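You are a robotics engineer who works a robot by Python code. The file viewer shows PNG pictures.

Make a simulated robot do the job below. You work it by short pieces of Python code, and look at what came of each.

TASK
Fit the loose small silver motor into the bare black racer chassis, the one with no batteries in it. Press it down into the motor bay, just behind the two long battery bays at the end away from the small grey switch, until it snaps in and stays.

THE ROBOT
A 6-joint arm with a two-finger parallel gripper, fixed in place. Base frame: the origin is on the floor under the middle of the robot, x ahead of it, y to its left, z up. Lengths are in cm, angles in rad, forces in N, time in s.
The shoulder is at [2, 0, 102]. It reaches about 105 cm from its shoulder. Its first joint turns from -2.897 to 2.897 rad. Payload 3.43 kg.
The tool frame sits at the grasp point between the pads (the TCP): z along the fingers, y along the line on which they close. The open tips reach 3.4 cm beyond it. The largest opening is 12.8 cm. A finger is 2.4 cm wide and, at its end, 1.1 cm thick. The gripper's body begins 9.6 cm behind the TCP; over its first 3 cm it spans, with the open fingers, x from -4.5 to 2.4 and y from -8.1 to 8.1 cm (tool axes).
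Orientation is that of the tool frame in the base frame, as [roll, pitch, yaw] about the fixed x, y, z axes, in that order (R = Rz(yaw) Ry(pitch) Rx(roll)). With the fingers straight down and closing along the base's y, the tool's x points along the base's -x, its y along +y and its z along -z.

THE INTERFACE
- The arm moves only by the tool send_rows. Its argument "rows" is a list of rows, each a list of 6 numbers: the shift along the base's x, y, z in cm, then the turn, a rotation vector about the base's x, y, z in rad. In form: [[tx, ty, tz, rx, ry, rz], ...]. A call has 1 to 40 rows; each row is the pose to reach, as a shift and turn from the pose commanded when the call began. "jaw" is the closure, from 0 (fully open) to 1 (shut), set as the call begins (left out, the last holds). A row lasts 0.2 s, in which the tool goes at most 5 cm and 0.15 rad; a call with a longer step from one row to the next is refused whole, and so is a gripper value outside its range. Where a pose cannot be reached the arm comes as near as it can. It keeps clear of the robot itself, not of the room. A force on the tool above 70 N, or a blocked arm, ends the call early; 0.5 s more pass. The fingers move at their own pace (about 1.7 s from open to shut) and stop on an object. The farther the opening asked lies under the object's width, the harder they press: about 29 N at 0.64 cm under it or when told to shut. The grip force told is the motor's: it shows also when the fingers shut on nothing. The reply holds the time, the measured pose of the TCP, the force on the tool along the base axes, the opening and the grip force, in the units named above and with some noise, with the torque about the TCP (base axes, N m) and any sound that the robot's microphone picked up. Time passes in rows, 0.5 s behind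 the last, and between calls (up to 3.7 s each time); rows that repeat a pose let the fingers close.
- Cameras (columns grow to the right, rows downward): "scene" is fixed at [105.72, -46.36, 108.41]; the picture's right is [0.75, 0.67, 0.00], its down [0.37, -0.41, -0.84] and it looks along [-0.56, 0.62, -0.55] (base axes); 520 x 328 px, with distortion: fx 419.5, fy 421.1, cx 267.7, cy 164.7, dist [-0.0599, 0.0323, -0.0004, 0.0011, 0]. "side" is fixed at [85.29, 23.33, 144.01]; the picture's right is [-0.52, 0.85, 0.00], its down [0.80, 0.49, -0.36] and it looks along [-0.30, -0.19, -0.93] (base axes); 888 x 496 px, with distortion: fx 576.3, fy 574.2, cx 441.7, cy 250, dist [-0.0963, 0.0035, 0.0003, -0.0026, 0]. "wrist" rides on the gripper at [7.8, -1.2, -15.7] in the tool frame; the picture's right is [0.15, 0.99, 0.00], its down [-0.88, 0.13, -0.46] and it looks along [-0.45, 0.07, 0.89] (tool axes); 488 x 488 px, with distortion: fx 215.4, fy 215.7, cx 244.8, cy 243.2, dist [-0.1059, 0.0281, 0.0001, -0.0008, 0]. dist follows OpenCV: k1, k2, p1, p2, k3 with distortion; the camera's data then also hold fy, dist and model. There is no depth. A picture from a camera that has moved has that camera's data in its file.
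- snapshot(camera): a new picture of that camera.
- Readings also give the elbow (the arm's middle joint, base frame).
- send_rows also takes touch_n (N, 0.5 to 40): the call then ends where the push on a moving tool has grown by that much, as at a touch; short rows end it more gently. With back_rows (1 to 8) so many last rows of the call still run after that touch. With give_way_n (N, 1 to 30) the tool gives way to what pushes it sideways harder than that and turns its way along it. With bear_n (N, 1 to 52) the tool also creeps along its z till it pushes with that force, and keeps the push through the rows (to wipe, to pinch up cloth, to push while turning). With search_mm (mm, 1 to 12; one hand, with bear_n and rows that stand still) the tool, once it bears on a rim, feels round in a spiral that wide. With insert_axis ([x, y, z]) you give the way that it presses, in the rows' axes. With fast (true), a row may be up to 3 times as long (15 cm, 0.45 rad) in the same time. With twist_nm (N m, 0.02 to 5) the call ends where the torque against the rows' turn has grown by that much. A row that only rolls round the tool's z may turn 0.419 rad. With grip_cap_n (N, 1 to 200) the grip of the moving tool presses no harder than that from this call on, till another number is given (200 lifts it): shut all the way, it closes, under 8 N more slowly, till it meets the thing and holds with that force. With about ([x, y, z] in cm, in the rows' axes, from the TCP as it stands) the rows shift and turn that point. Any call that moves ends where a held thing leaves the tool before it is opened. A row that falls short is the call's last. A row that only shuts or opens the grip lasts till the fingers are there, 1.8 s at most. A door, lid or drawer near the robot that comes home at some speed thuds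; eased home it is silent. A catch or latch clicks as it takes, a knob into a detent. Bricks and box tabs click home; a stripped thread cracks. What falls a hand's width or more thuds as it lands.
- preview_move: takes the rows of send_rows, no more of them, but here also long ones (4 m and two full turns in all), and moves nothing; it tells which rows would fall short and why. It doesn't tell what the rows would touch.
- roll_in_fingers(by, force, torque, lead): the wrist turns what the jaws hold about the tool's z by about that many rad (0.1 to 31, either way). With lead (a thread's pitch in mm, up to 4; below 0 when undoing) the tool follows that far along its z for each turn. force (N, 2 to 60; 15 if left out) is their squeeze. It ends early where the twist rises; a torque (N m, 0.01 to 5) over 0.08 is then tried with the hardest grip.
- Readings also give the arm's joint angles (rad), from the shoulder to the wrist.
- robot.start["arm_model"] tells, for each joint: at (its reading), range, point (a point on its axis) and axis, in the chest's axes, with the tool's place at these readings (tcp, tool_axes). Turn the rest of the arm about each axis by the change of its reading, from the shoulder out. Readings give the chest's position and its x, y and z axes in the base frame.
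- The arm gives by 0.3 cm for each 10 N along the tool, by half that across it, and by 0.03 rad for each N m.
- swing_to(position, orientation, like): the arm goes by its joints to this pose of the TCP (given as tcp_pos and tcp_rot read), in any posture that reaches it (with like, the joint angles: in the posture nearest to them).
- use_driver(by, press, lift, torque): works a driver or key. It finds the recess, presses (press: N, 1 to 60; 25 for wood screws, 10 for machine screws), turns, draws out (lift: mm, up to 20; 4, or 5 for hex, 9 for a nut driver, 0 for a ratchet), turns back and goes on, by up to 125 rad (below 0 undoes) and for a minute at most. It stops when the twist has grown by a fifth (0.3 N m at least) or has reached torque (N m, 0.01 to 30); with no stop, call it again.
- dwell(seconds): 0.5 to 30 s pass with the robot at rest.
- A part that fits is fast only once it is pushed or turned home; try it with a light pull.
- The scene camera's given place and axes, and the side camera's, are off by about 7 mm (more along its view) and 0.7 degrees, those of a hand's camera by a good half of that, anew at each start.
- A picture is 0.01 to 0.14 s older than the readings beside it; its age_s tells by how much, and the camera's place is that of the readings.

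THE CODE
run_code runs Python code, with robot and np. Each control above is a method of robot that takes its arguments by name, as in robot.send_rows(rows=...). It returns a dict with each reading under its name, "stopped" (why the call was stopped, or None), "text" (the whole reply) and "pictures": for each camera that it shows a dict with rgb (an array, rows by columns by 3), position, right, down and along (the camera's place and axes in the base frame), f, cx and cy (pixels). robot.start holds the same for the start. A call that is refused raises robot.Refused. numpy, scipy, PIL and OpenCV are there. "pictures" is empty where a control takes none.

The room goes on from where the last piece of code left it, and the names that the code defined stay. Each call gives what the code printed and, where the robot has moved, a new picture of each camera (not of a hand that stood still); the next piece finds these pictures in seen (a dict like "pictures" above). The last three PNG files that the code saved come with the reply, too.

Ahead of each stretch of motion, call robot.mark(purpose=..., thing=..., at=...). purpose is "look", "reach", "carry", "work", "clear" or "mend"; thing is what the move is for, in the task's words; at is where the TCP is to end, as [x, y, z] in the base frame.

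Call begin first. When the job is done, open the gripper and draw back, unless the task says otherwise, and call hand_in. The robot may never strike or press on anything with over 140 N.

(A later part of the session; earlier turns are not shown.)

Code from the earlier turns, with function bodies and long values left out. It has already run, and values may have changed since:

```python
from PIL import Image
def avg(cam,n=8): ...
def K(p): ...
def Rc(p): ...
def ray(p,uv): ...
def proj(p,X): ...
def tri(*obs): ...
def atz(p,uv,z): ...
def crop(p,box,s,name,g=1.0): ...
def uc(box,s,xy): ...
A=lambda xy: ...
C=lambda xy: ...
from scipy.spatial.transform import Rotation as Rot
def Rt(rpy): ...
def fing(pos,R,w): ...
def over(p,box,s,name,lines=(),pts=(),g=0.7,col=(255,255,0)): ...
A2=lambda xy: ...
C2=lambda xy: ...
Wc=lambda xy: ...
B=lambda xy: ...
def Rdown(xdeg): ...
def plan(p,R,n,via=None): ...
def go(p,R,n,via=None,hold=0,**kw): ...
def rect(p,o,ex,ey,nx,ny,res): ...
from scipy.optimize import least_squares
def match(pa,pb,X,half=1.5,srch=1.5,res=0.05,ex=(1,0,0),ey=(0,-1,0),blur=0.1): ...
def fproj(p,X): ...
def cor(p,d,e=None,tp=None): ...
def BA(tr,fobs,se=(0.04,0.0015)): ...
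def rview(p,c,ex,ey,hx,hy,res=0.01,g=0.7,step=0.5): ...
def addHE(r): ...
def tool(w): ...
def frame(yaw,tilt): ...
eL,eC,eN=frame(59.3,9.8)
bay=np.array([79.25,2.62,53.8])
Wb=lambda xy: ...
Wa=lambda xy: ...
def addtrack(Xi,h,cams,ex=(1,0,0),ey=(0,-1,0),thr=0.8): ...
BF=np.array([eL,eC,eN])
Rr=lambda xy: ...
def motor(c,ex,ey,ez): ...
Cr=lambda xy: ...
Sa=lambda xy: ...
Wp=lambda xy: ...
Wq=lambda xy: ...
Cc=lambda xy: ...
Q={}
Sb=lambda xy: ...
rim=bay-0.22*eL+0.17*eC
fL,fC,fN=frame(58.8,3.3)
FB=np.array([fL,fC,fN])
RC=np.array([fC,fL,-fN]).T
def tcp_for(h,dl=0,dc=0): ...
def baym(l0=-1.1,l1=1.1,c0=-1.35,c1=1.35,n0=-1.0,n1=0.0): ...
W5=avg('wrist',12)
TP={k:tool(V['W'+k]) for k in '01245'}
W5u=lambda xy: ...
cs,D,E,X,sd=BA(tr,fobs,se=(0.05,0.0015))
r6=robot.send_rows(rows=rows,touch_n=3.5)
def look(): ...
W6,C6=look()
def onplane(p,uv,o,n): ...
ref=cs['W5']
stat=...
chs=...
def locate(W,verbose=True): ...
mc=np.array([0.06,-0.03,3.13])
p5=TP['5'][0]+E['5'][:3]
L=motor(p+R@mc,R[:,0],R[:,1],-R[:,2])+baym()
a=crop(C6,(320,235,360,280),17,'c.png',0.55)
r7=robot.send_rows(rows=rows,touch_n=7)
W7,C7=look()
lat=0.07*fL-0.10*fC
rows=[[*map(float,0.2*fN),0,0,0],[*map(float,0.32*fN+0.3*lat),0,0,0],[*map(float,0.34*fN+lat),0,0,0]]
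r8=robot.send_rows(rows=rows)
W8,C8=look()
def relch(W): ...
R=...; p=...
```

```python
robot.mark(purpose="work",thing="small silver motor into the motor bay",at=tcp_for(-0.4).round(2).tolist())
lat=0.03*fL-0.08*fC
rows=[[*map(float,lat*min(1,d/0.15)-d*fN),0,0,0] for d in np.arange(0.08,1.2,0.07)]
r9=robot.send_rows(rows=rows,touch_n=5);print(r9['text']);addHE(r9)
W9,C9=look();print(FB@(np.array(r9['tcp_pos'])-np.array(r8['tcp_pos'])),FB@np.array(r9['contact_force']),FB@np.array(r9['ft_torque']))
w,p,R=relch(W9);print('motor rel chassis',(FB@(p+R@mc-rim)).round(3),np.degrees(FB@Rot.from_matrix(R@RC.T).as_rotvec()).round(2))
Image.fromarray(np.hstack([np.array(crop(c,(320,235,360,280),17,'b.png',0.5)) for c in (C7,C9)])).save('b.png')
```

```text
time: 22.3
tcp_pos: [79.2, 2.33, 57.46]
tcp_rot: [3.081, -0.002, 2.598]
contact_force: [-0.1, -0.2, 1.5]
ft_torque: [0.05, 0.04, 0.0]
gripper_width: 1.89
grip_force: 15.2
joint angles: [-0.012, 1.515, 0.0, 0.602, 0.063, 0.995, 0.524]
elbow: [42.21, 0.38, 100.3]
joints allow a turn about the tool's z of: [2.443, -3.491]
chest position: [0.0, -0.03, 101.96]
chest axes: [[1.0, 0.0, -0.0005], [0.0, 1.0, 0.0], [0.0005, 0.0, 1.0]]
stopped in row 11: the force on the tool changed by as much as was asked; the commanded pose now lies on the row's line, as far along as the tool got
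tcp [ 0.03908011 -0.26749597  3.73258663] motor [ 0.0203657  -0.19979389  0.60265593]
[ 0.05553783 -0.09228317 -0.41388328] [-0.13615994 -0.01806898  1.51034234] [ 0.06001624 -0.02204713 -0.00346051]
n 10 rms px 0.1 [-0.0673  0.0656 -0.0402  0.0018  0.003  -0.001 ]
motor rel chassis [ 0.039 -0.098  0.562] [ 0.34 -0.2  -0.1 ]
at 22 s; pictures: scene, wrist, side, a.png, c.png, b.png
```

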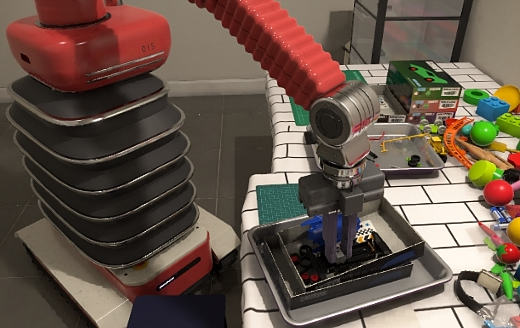

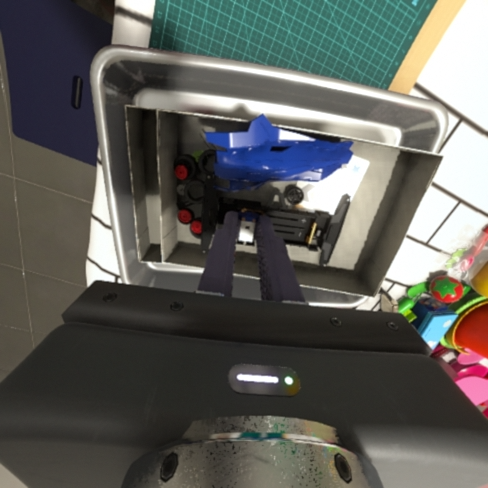

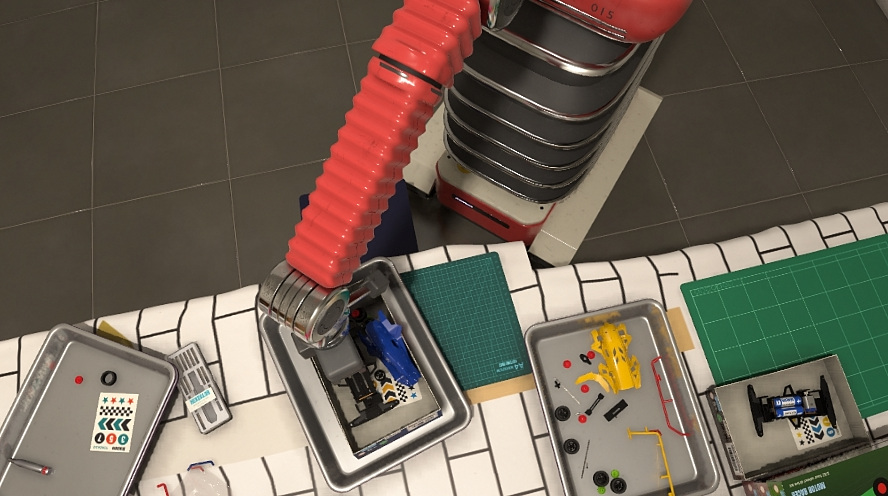

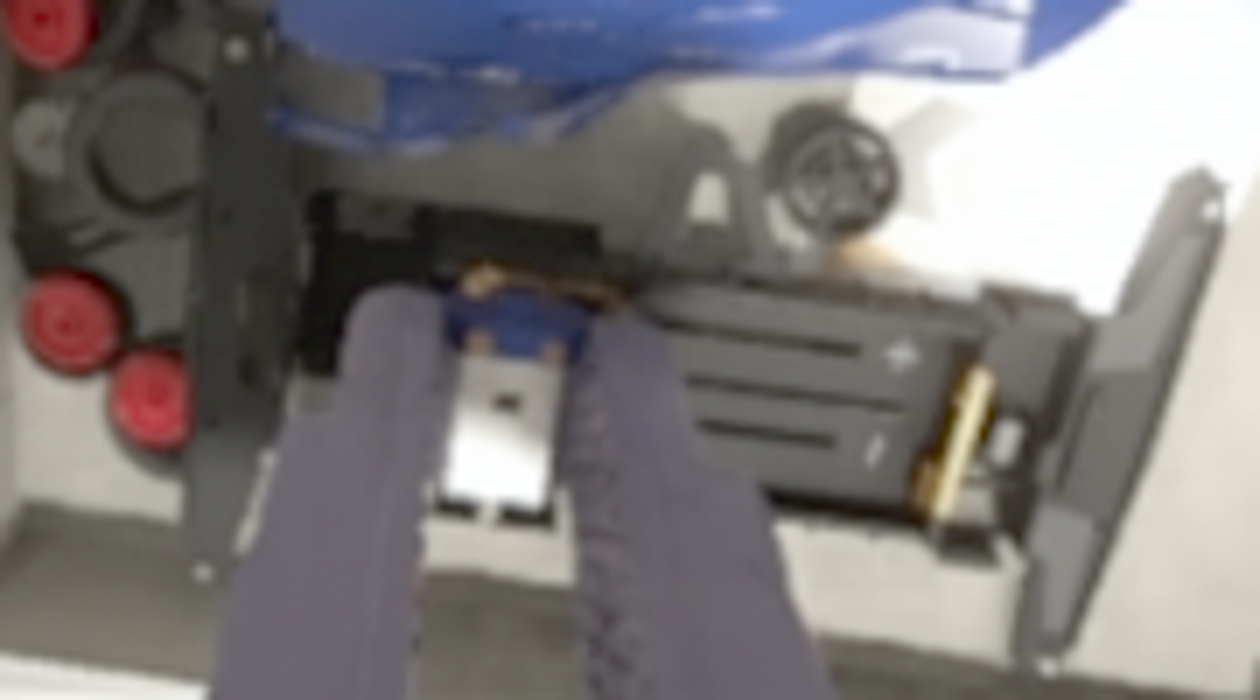

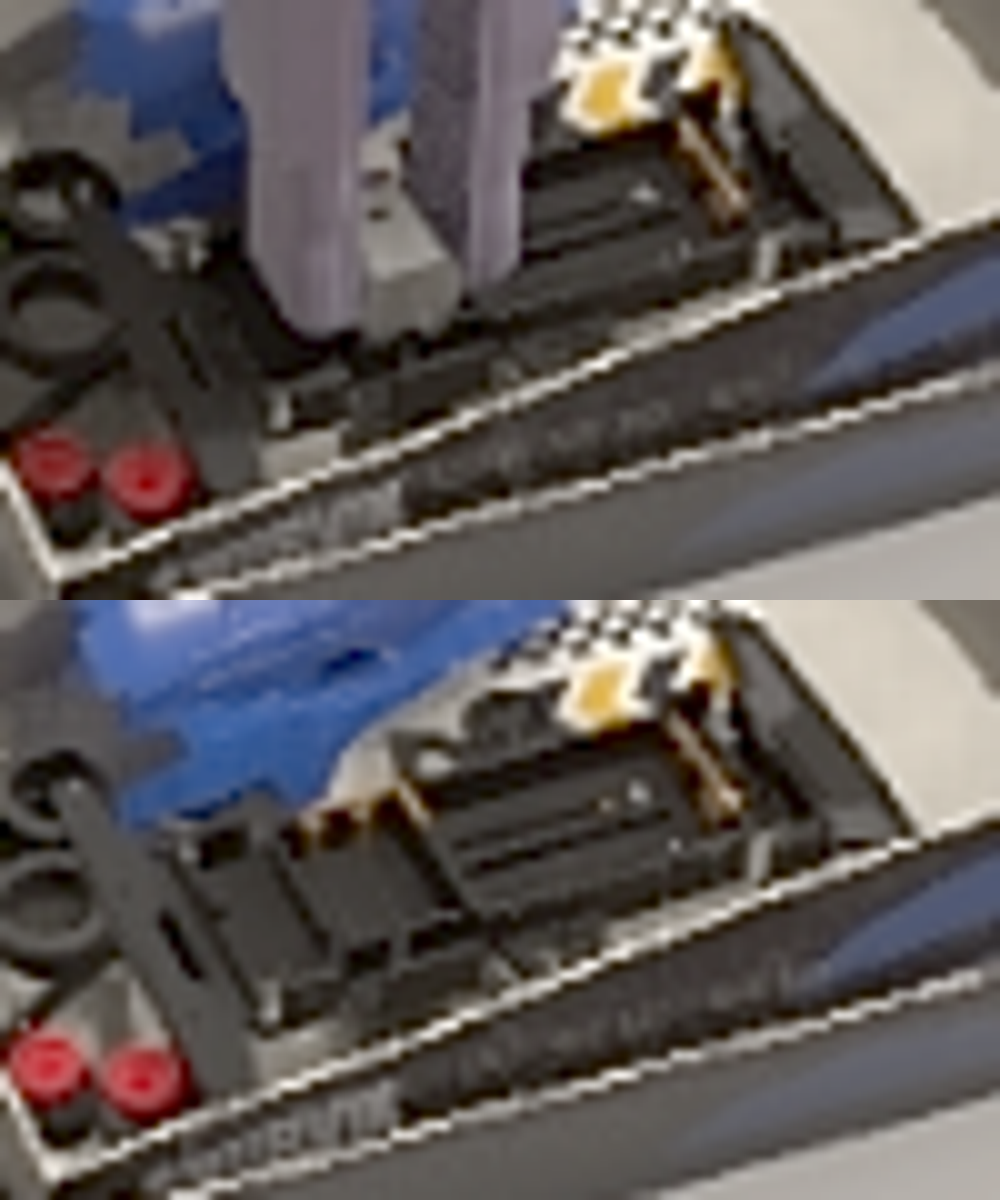

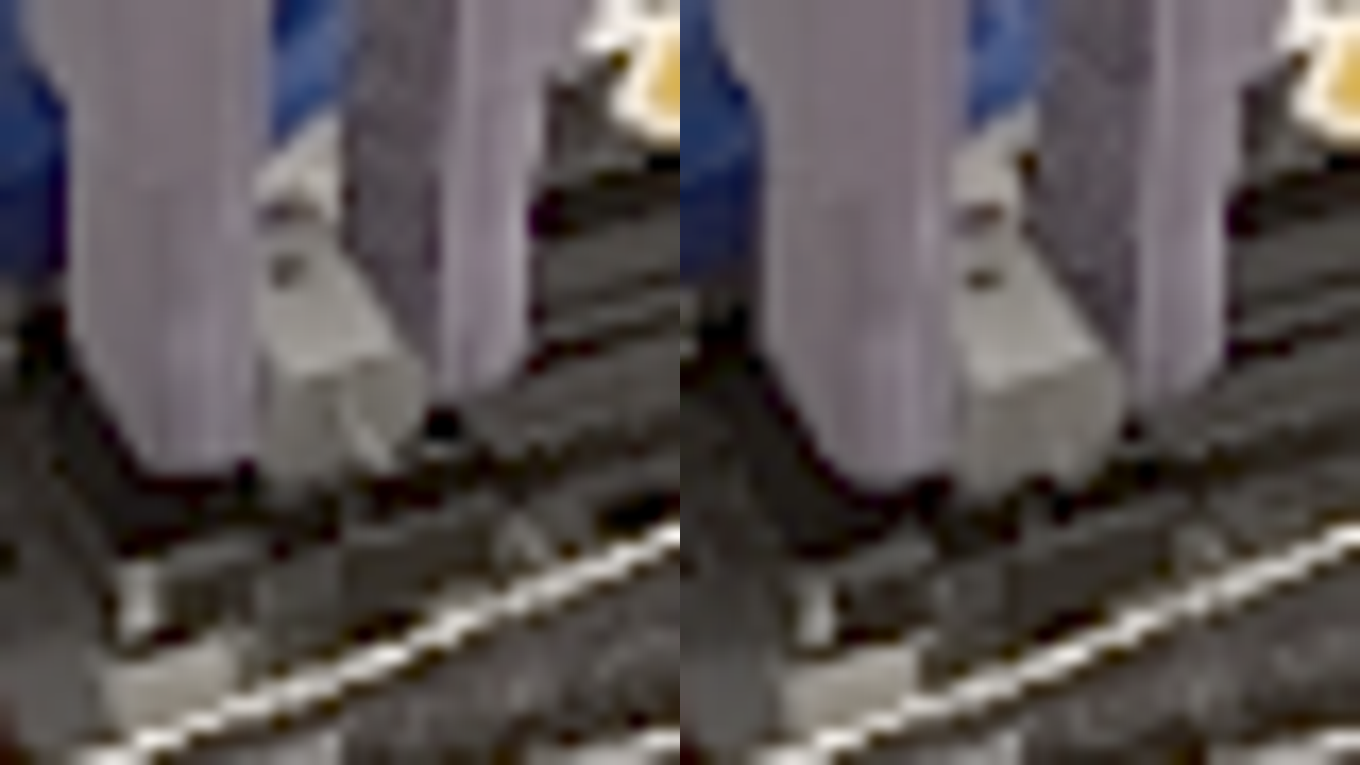

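```python
robot.mark(purpose="clear",thing="small silver motor, set in the motor bay",at=(np.array(r9['tcp_pos'])+1.5*fN).round(2).tolist())
rows=[[*map(float,0.08*fN),0,0,0]]*3
r10=robot.send_rows(rows=rows,jaw=1-2.6/12.8);print(r10['text']);addHE(r10)
W10,C10=look()
w10,p,R=relch(W10);print('nominal motor rel chassis',(FB@(p+R@mc-rim)).round(3),np.degrees(FB@Rot.from_matrix(R@RC.T).as_rotvec()).round(2))
Image.fromarray(np.hstack([np.array(crop(c,(320,235,360,280),17,'b.png',0.5)) for c in (C9,C10)])).save('b.png')
```

```text
time: 23.4
tcp_pos: [79.02, 2.44, 57.54]
tcp_rot: [3.081, -0.004, 2.598]
contact_force: [0.6, 0.0, -0.5]
mean force: [-0.18, -0.31, 0.28]
ft_torque: [0.0, 0.0, 0.0]
gripper_width: 2.6
grip_force: 0.0
joint angles: [-0.012, 1.508, 0.0, 0.614, 0.063, 0.988, 0.524]
elbow: [41.77, 0.3, 100.28]
joints allow a turn about the tool's z of: [2.443, -3.491]
chest position: [0.01, -0.03, 101.96]
chest axes: [[1.0, 0.0, -0.0006], [0.0, 1.0, 0.0], [0.0006, 0.0, 1.0]]
tcp [ 0.1111823  -0.1613377   3.78541502] motor [ 0.09308945 -0.09194366  0.65551772]
n 9 rms px 0.12 [-0.1769  0.0629 -0.0375 -0.0108 -0.0114 -0.0072]
nominal motor rel chassis [0.043 0.043 0.62 ] [-0.73 -0.03 -0.32]
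at 24 s; pictures: scene, wrist, side, a.png, c.png, b.png
```

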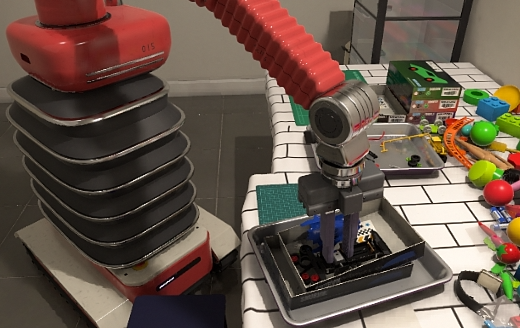

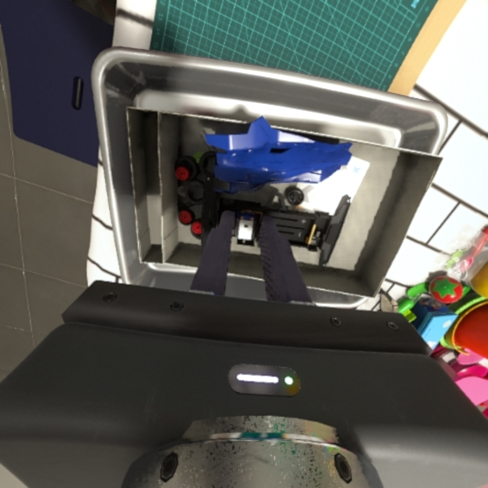

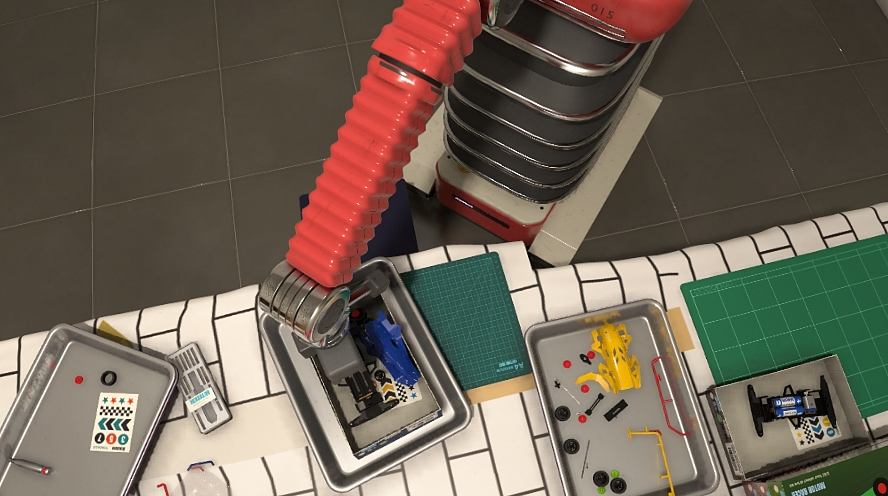

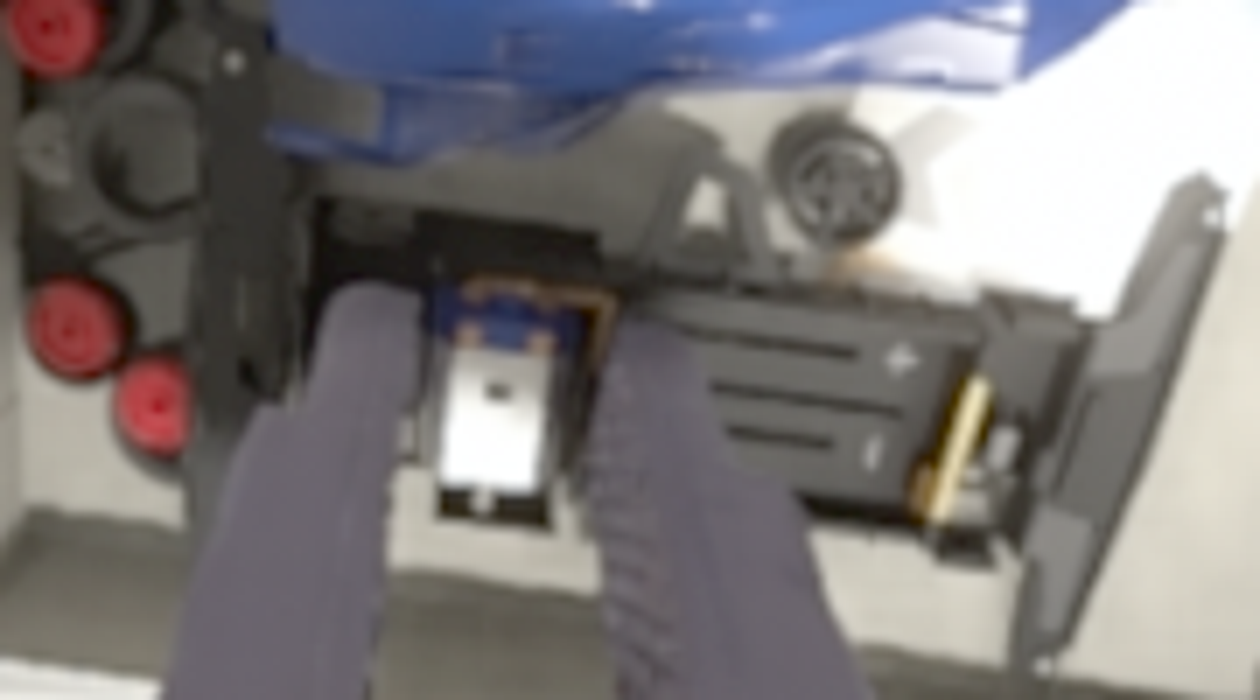

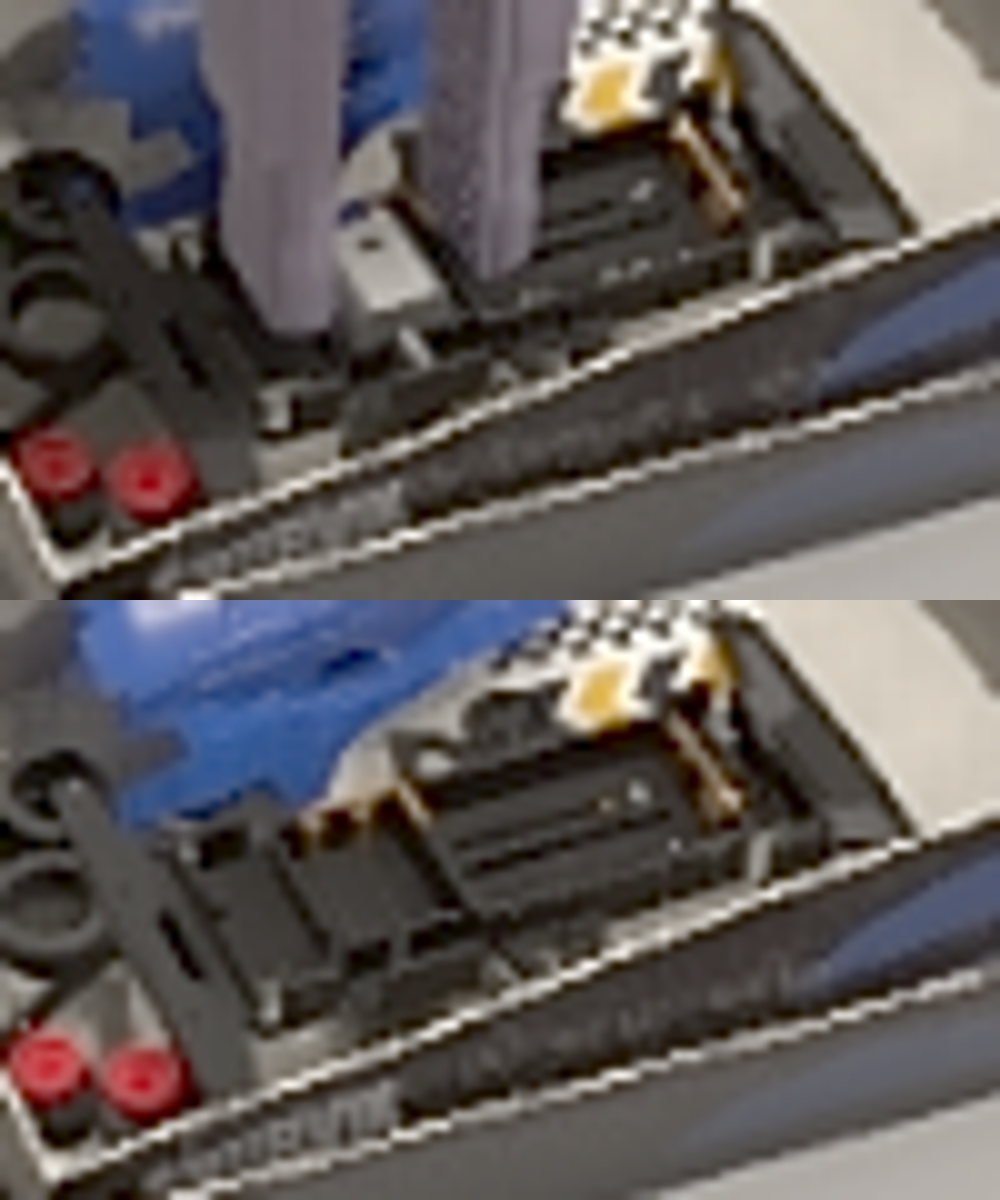

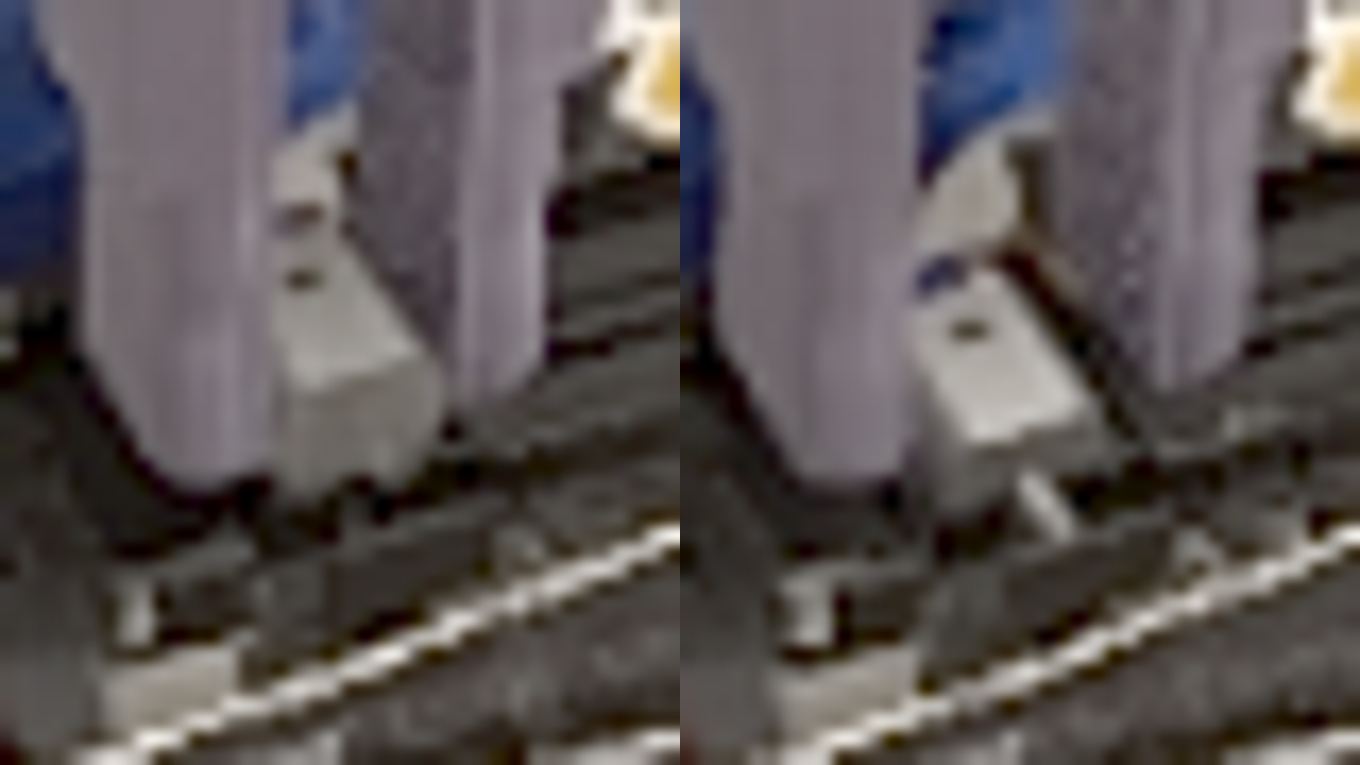

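```python
q=tri((w10,uc((175,170),7,(499,390))),(cor(C10,D['C']),uc((320,235),17,(967-680,329))));print(FB@(q[0]-rim),q[1]);hole10=q[0]
robot.mark(purpose="reach",thing="top of the small silver motor",at=(np.array(r10['tcp_pos'])+0.3*fN).round(2).tolist())
lat=-0.13*fL-0.06*fC
r11=robot.send_rows(rows=[[*map(float,0.5*fN),0,0,0],[*map(float,1.0*fN+lat),0,0,0]])
r11=robot.send_rows(rows=[[0]*6],jaw=1);print(r11['text']);addHE(r11)
W11,C11=look()
w11,p,R=relch(W11);print('tips rel chassis',(FB@(p+R@np.array([0,0,3.4])-rim)).round(3),np.degrees(FB@Rot.from_matrix(R@RC.T).as_rotvec()).round(2))
Image.fromarray(np.hstack([np.array(crop(c,(320,235,360,280),17,'b.png',0.5)) for c in (C10,C11)])).save('b.png')
```

```text
[-0.01066417  0.07091944  0.56900347] [0.03, 0.03]
time: 26.2
tcp_pos: [79.32, 2.14, 58.31]
tcp_rot: [3.083, -0.003, 2.596]
contact_force: [-0.1, 0.0, -0.2]
mean force: [0.19, 0.03, 0.01]
ft_torque: [-0.04, -0.01, 0.0]
gripper_width: 0.05
grip_force: 0.0
joint angles: [-0.01, 1.492, 0.0, 0.625, 0.063, 0.997, 0.52]
elbow: [42.01, 0.42, 100.95]
joints allow a turn about the tool's z of: [2.443, -3.491]
chest position: [0.01, -0.03, 101.96]
chest axes: [[1.0, 0.0, -0.0006], [0.0, 1.0, 0.0], [0.0006, 0.0, 1.0]]
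tcp [-0.06038763 -0.3609061   4.7826112 ] motor [-0.09149229 -0.2925025   1.65279436]
n 10 rms px 0.11 [-0.1313  0.2007 -0.0661 -0.0206 -0.014  -0.0059]
tips rel chassis [ 0.003 -0.213  1.312] [-1.16  0.61 -0.28]
at 26 s; pictures: scene, wrist, side, a.png, c.png, b.png
```

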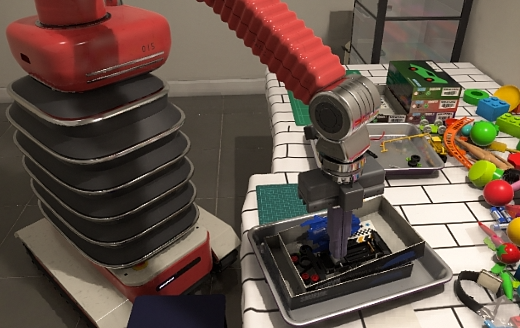

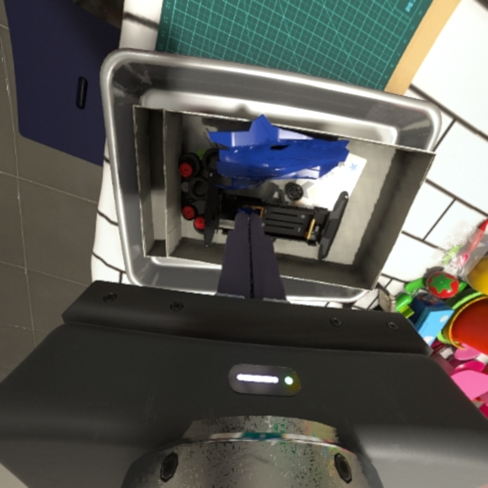

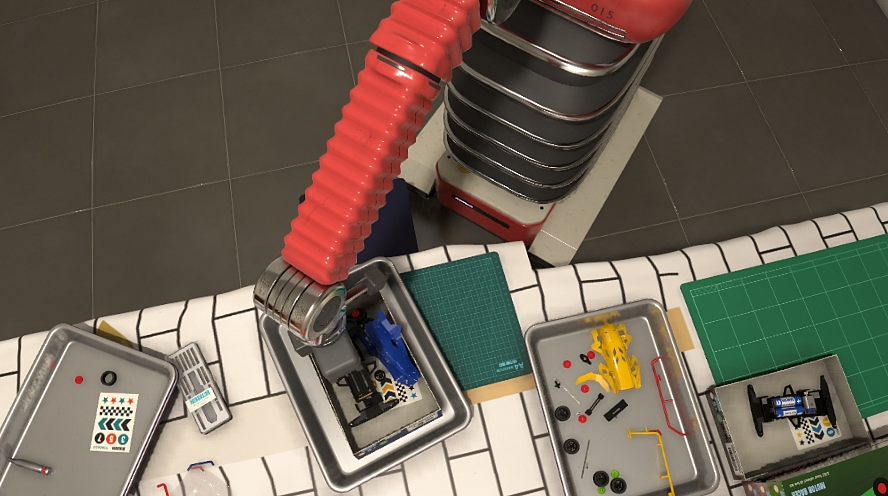

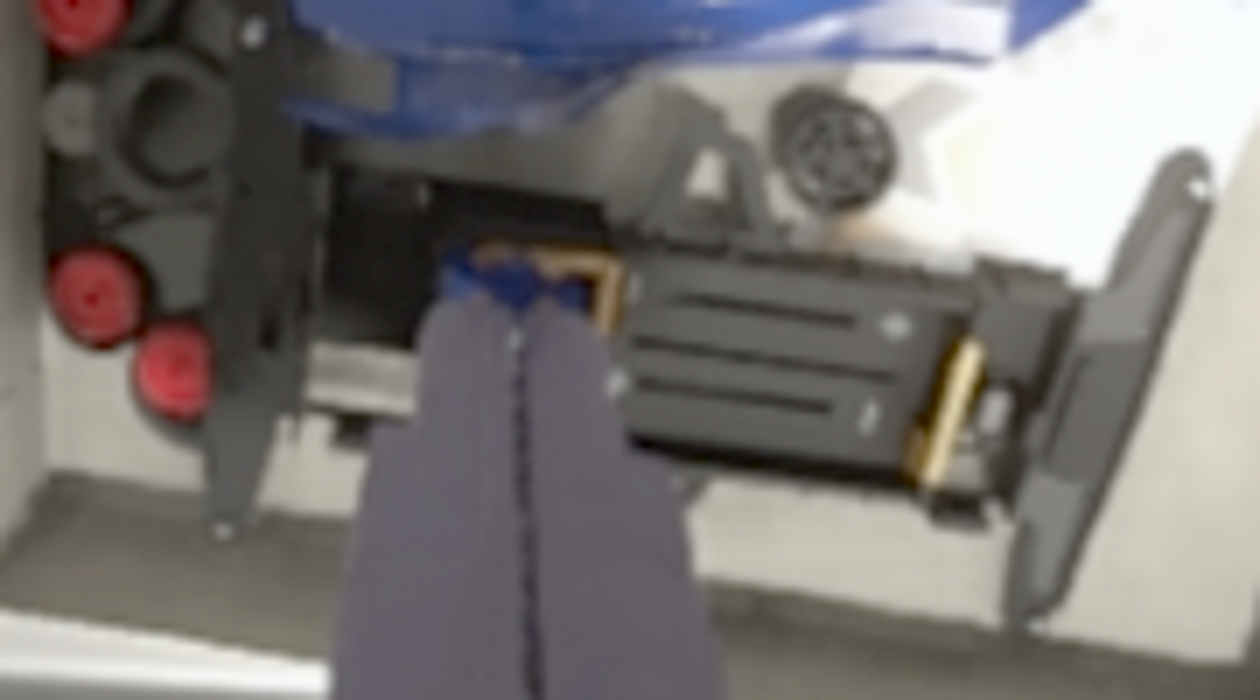

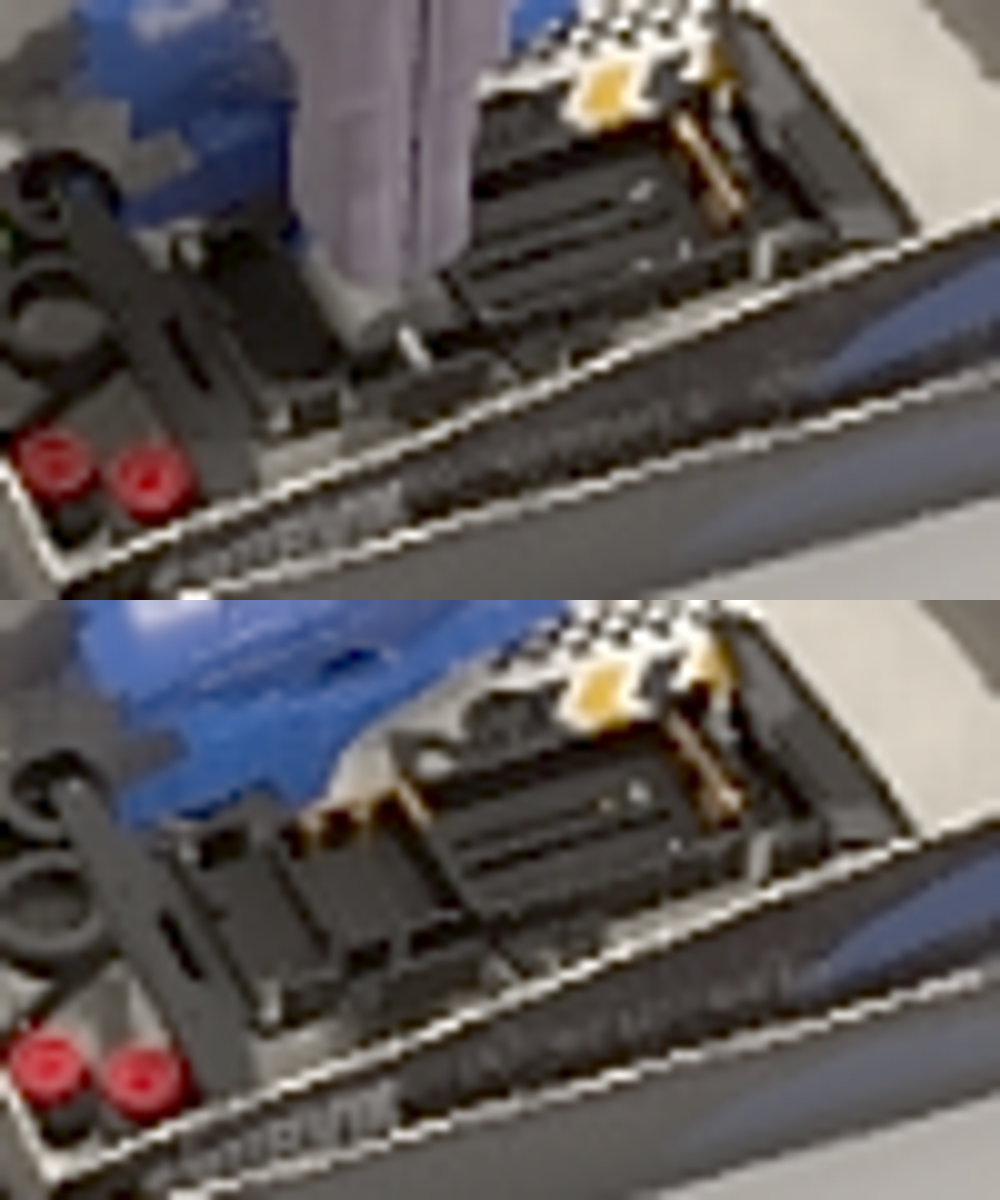

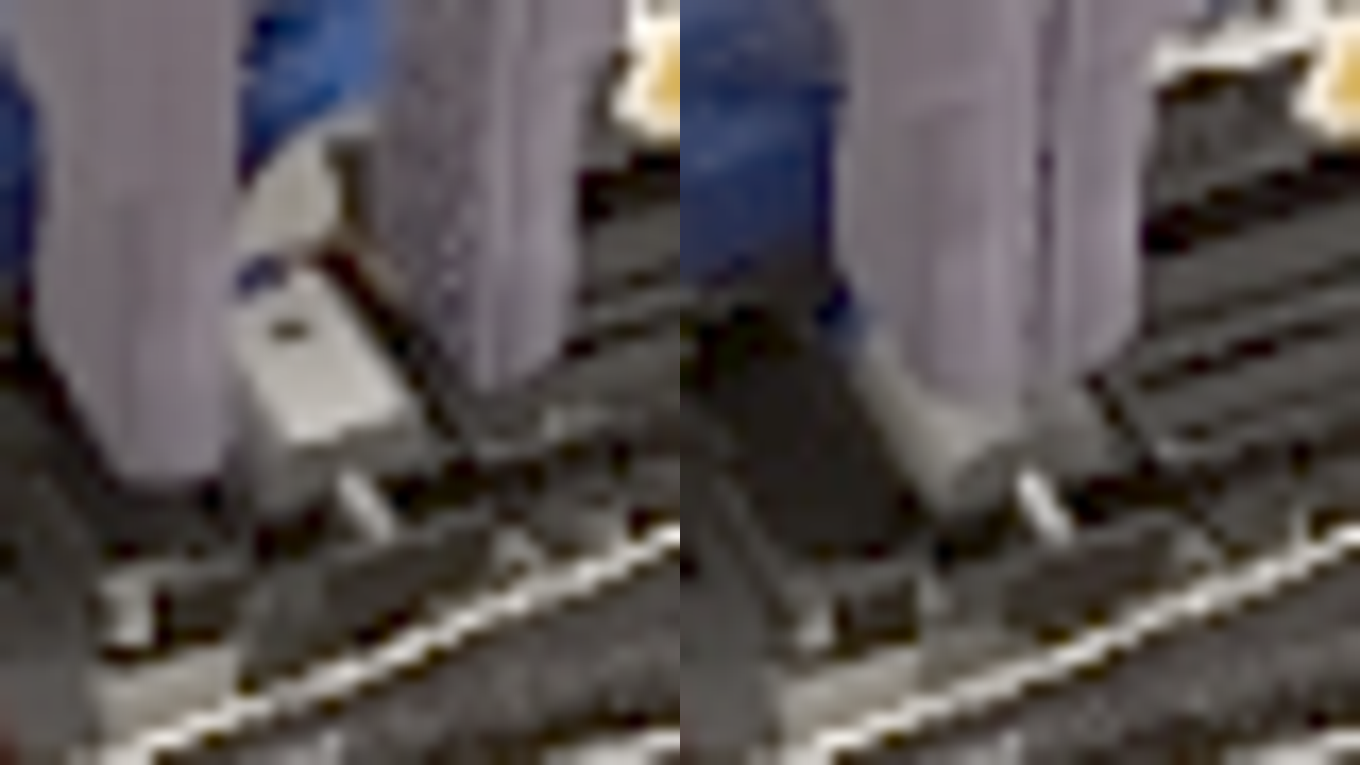

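```python
robot.mark(purpose="work",thing="press the small silver motor down until it snaps in",at=(np.array(r11['tcp_pos'])-0.9*fN).round(2).tolist())
lat=-0.06*fL+0.08*fC
ds=[0.25,0.5]+list(np.arange(0.65,2.1,0.1))
rows=[[*map(float,lat*min(1,d/0.5)-d*fN),0,0,0] for d in ds]
r12=robot.send_rows(rows=rows,touch_n=20);print(r12['text'])
W12,C12=look()
w12,p,R=relch(W12);print('tips rel chassis',(FB@(p+R@np.array([0,0,3.4])-rim)).round(3),np.degrees(FB@Rot.from_matrix(R@RC.T).as_rotvec()).round(2))
Image.fromarray(np.hstack([np.array(crop(c,(320,235,360,280),17,'b.png',0.5)) for c in (C11,C12)])).save('b.png')
```

```text
time: 30.1
tcp_pos: [79.18, 2.21, 57.86]
tcp_rot: [3.085, -0.005, 2.598]
contact_force: [-0.2, 0.0, 4.0]
ft_torque: [0.02, 0.11, 0.01]
gripper_width: 0.06
grip_force: 0.3
joint angles: [-0.012, 1.517, 0.0, 0.592, 0.061, 1.009, 0.524]
elbow: [42.05, 0.36, 100.22]
joints allow a turn about the tool's z of: [2.443, -3.491]
chest position: [0.0, -0.03, 101.96]
chest axes: [[1.0, 0.0, -0.0005], [0.0, 1.0, 0.0], [0.0005, 0.0, 1.0]]
heard: snap
stopped in row 17: the force on the tool changed by as much as was asked; the commanded pose now lies on the row's line, as far along as the tool got
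tcp [ 0.16084029 -0.27772671  3.96663408] motor [ 0.12993752 -0.19627009  0.83712776]
n 9 rms px 0.09 [-0.3199  0.0642  0.0188 -0.0016 -0.0001  0.0069]
tips rel chassis [0.046 0.051 0.592] [0.36 0.09 0.42]
at 30 s; pictures: scene, wrist, side, a.png, c.png, b.png
```

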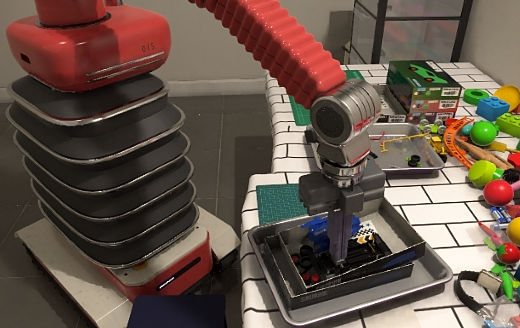

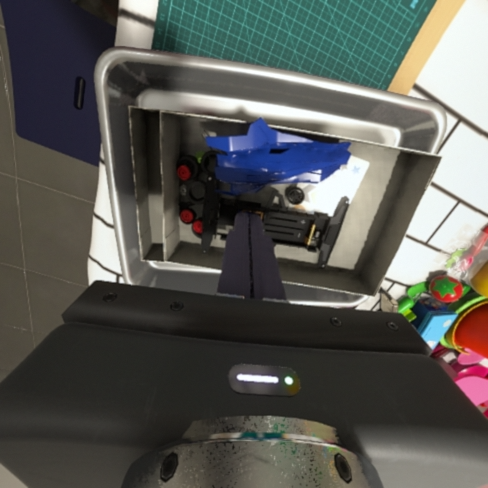

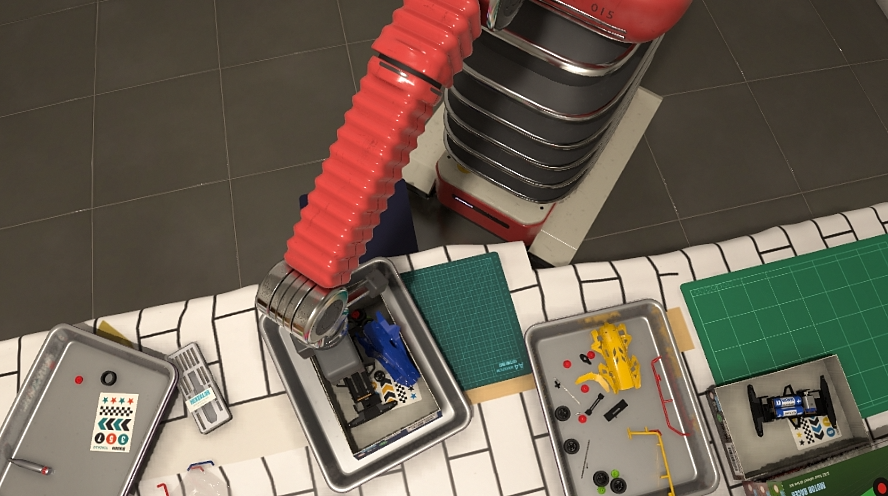

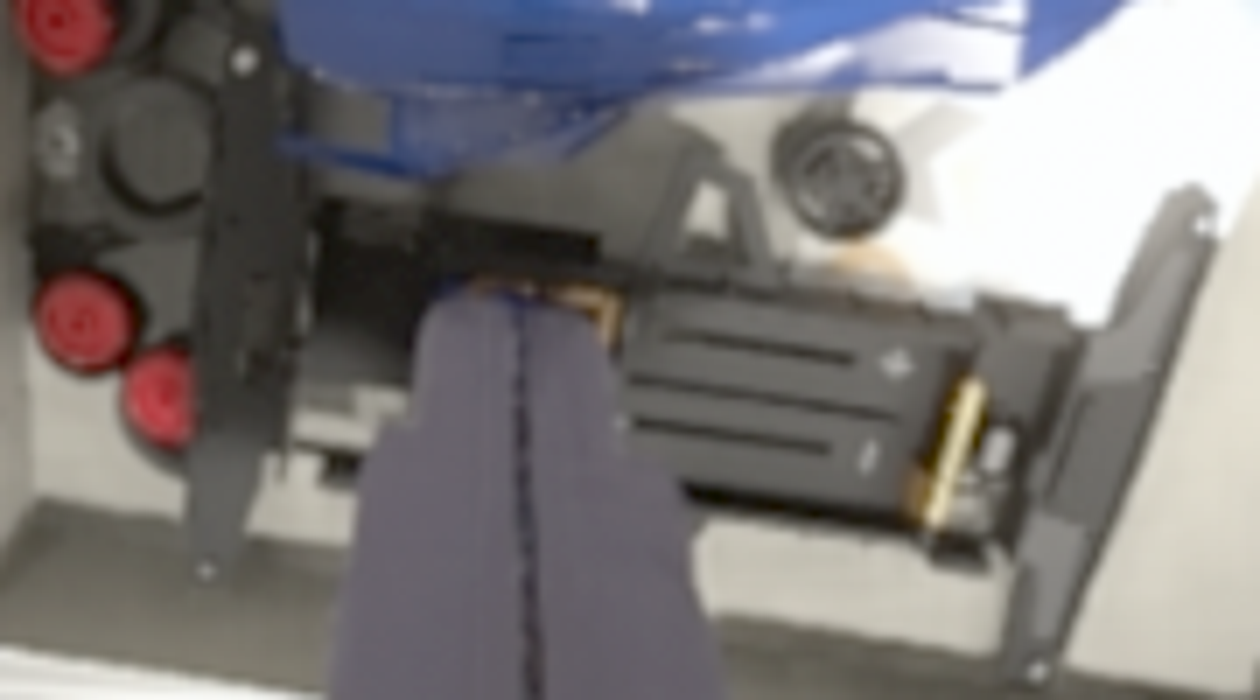

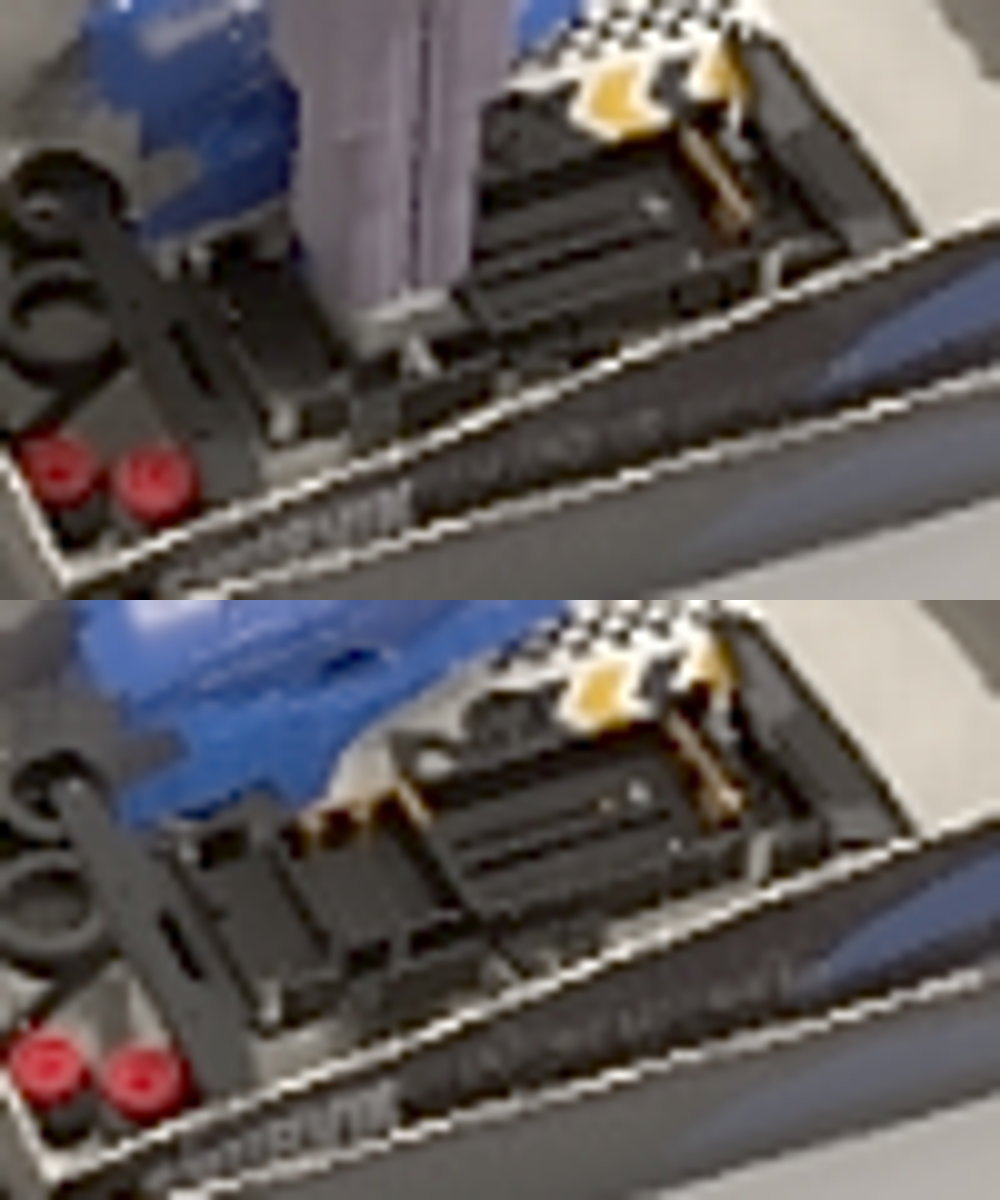

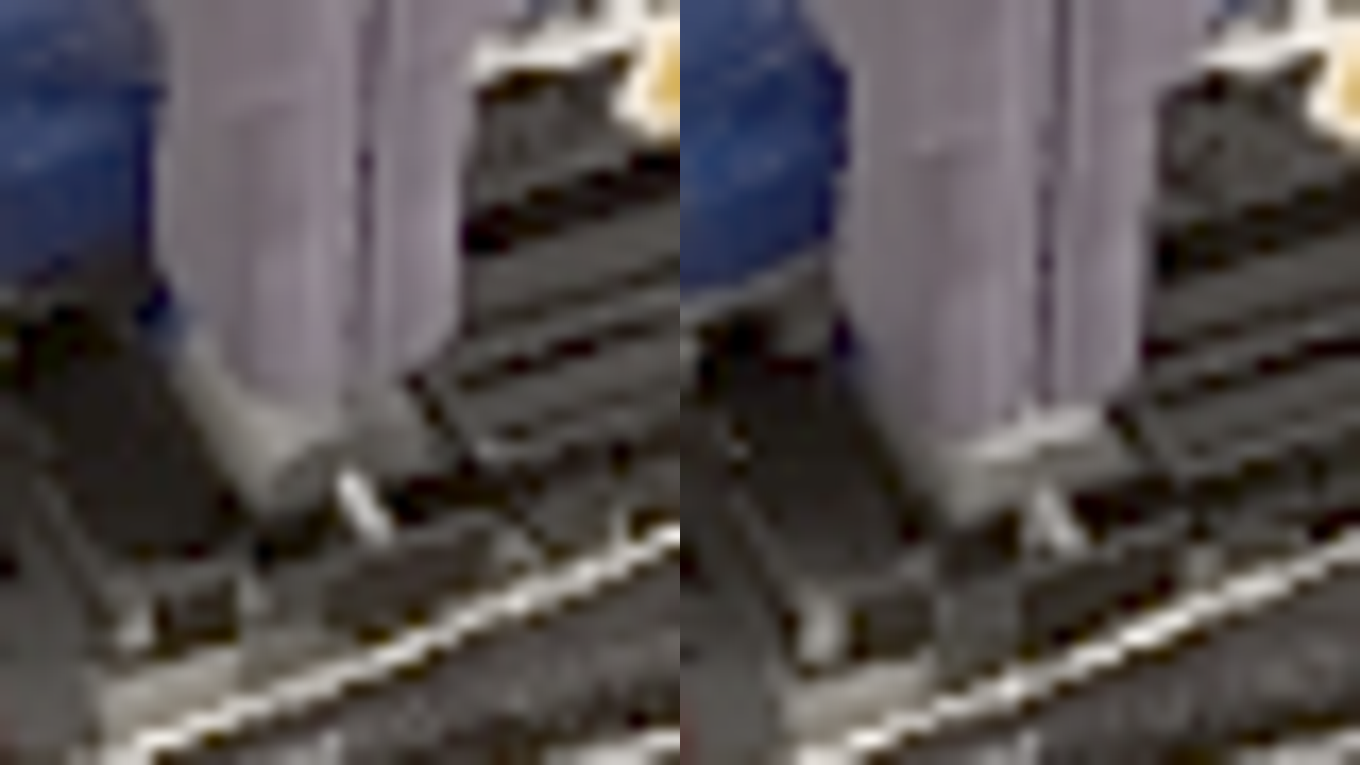

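```python
robot.mark(purpose="reach",thing="small silver motor, for a light test pull",at=(np.array(r12['tcp_pos'])-0.3*fN).round(2).tolist())
r13=robot.send_rows(rows=[[*map(float,0.2*fN),0,0,0],[*map(float,0.3*fN-0.06*fL),0,0,0],[*map(float,0.3*fN-0.08*fL),0,0,0]],jaw=1-2.5/12.8);print(r13['gripper_width'],r13['tcp_pos'])
W13=avg('wrist');C13=avg('scene')
assert r13['gripper_width']>2.3
r14=robot.send_rows(rows=[[*map(float,-d*fN),0,0,0] for d in np.arange(0.1,0.8,0.07)],touch_n=2.5);print(r14['text'])
W14,C14=look()
w14,p,R=relch(W14);print('tips rel chassis',(FB@(p+R@np.array([0,0,3.4])-rim)).round(3),np.degrees(FB@Rot.from_matrix(R@RC.T).as_rotvec()).round(2))
Image.fromarray(np.hstack([np.array(crop(c,(320,235,360,280),17,'b.png',0.5)) for c in (C13,C14)])).save('b.png')
```

```text
2.52 [79.09, 2.25, 57.97]
time: 33.2
tcp_pos: [79.1, 2.32, 57.59]
tcp_rot: [3.087, 0.002, 2.598]
contact_force: [-0.6, 0.0, 1.5]
ft_torque: [0.06, 0.04, -0.01]
gripper_width: 2.51
grip_force: 0.0
joint angles: [-0.014, 1.513, 0.0, 0.607, 0.054, 0.991, 0.527]
elbow: [42.08, 0.69, 100.38]
joints allow a turn about the tool's z of: [2.443, -3.491]
chest position: [0.01, -0.03, 101.96]
chest axes: [[1.0, 0.0, -0.0005], [0.0, 1.0, 0.0], [0.0005, 0.0, 1.0]]
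stopped in row 9: the force on the tool changed by as much as was asked; the commanded pose now lies on the row's line, as far along as the tool got
tcp [ 0.08683313 -0.27056992  3.68713328] motor [ 0.04409555 -0.21487218  0.55720177]
n 8 rms px 0.33 [-0.4965  0.1674  0.0863 -0.0011 -0.0029 -0.0065]
tips rel chassis [-0.034  0.225  0.38 ] [-0.27  0.2  -0.22]
at 33 s; pictures: scene, wrist, side, a.png, c.png, b.png
```

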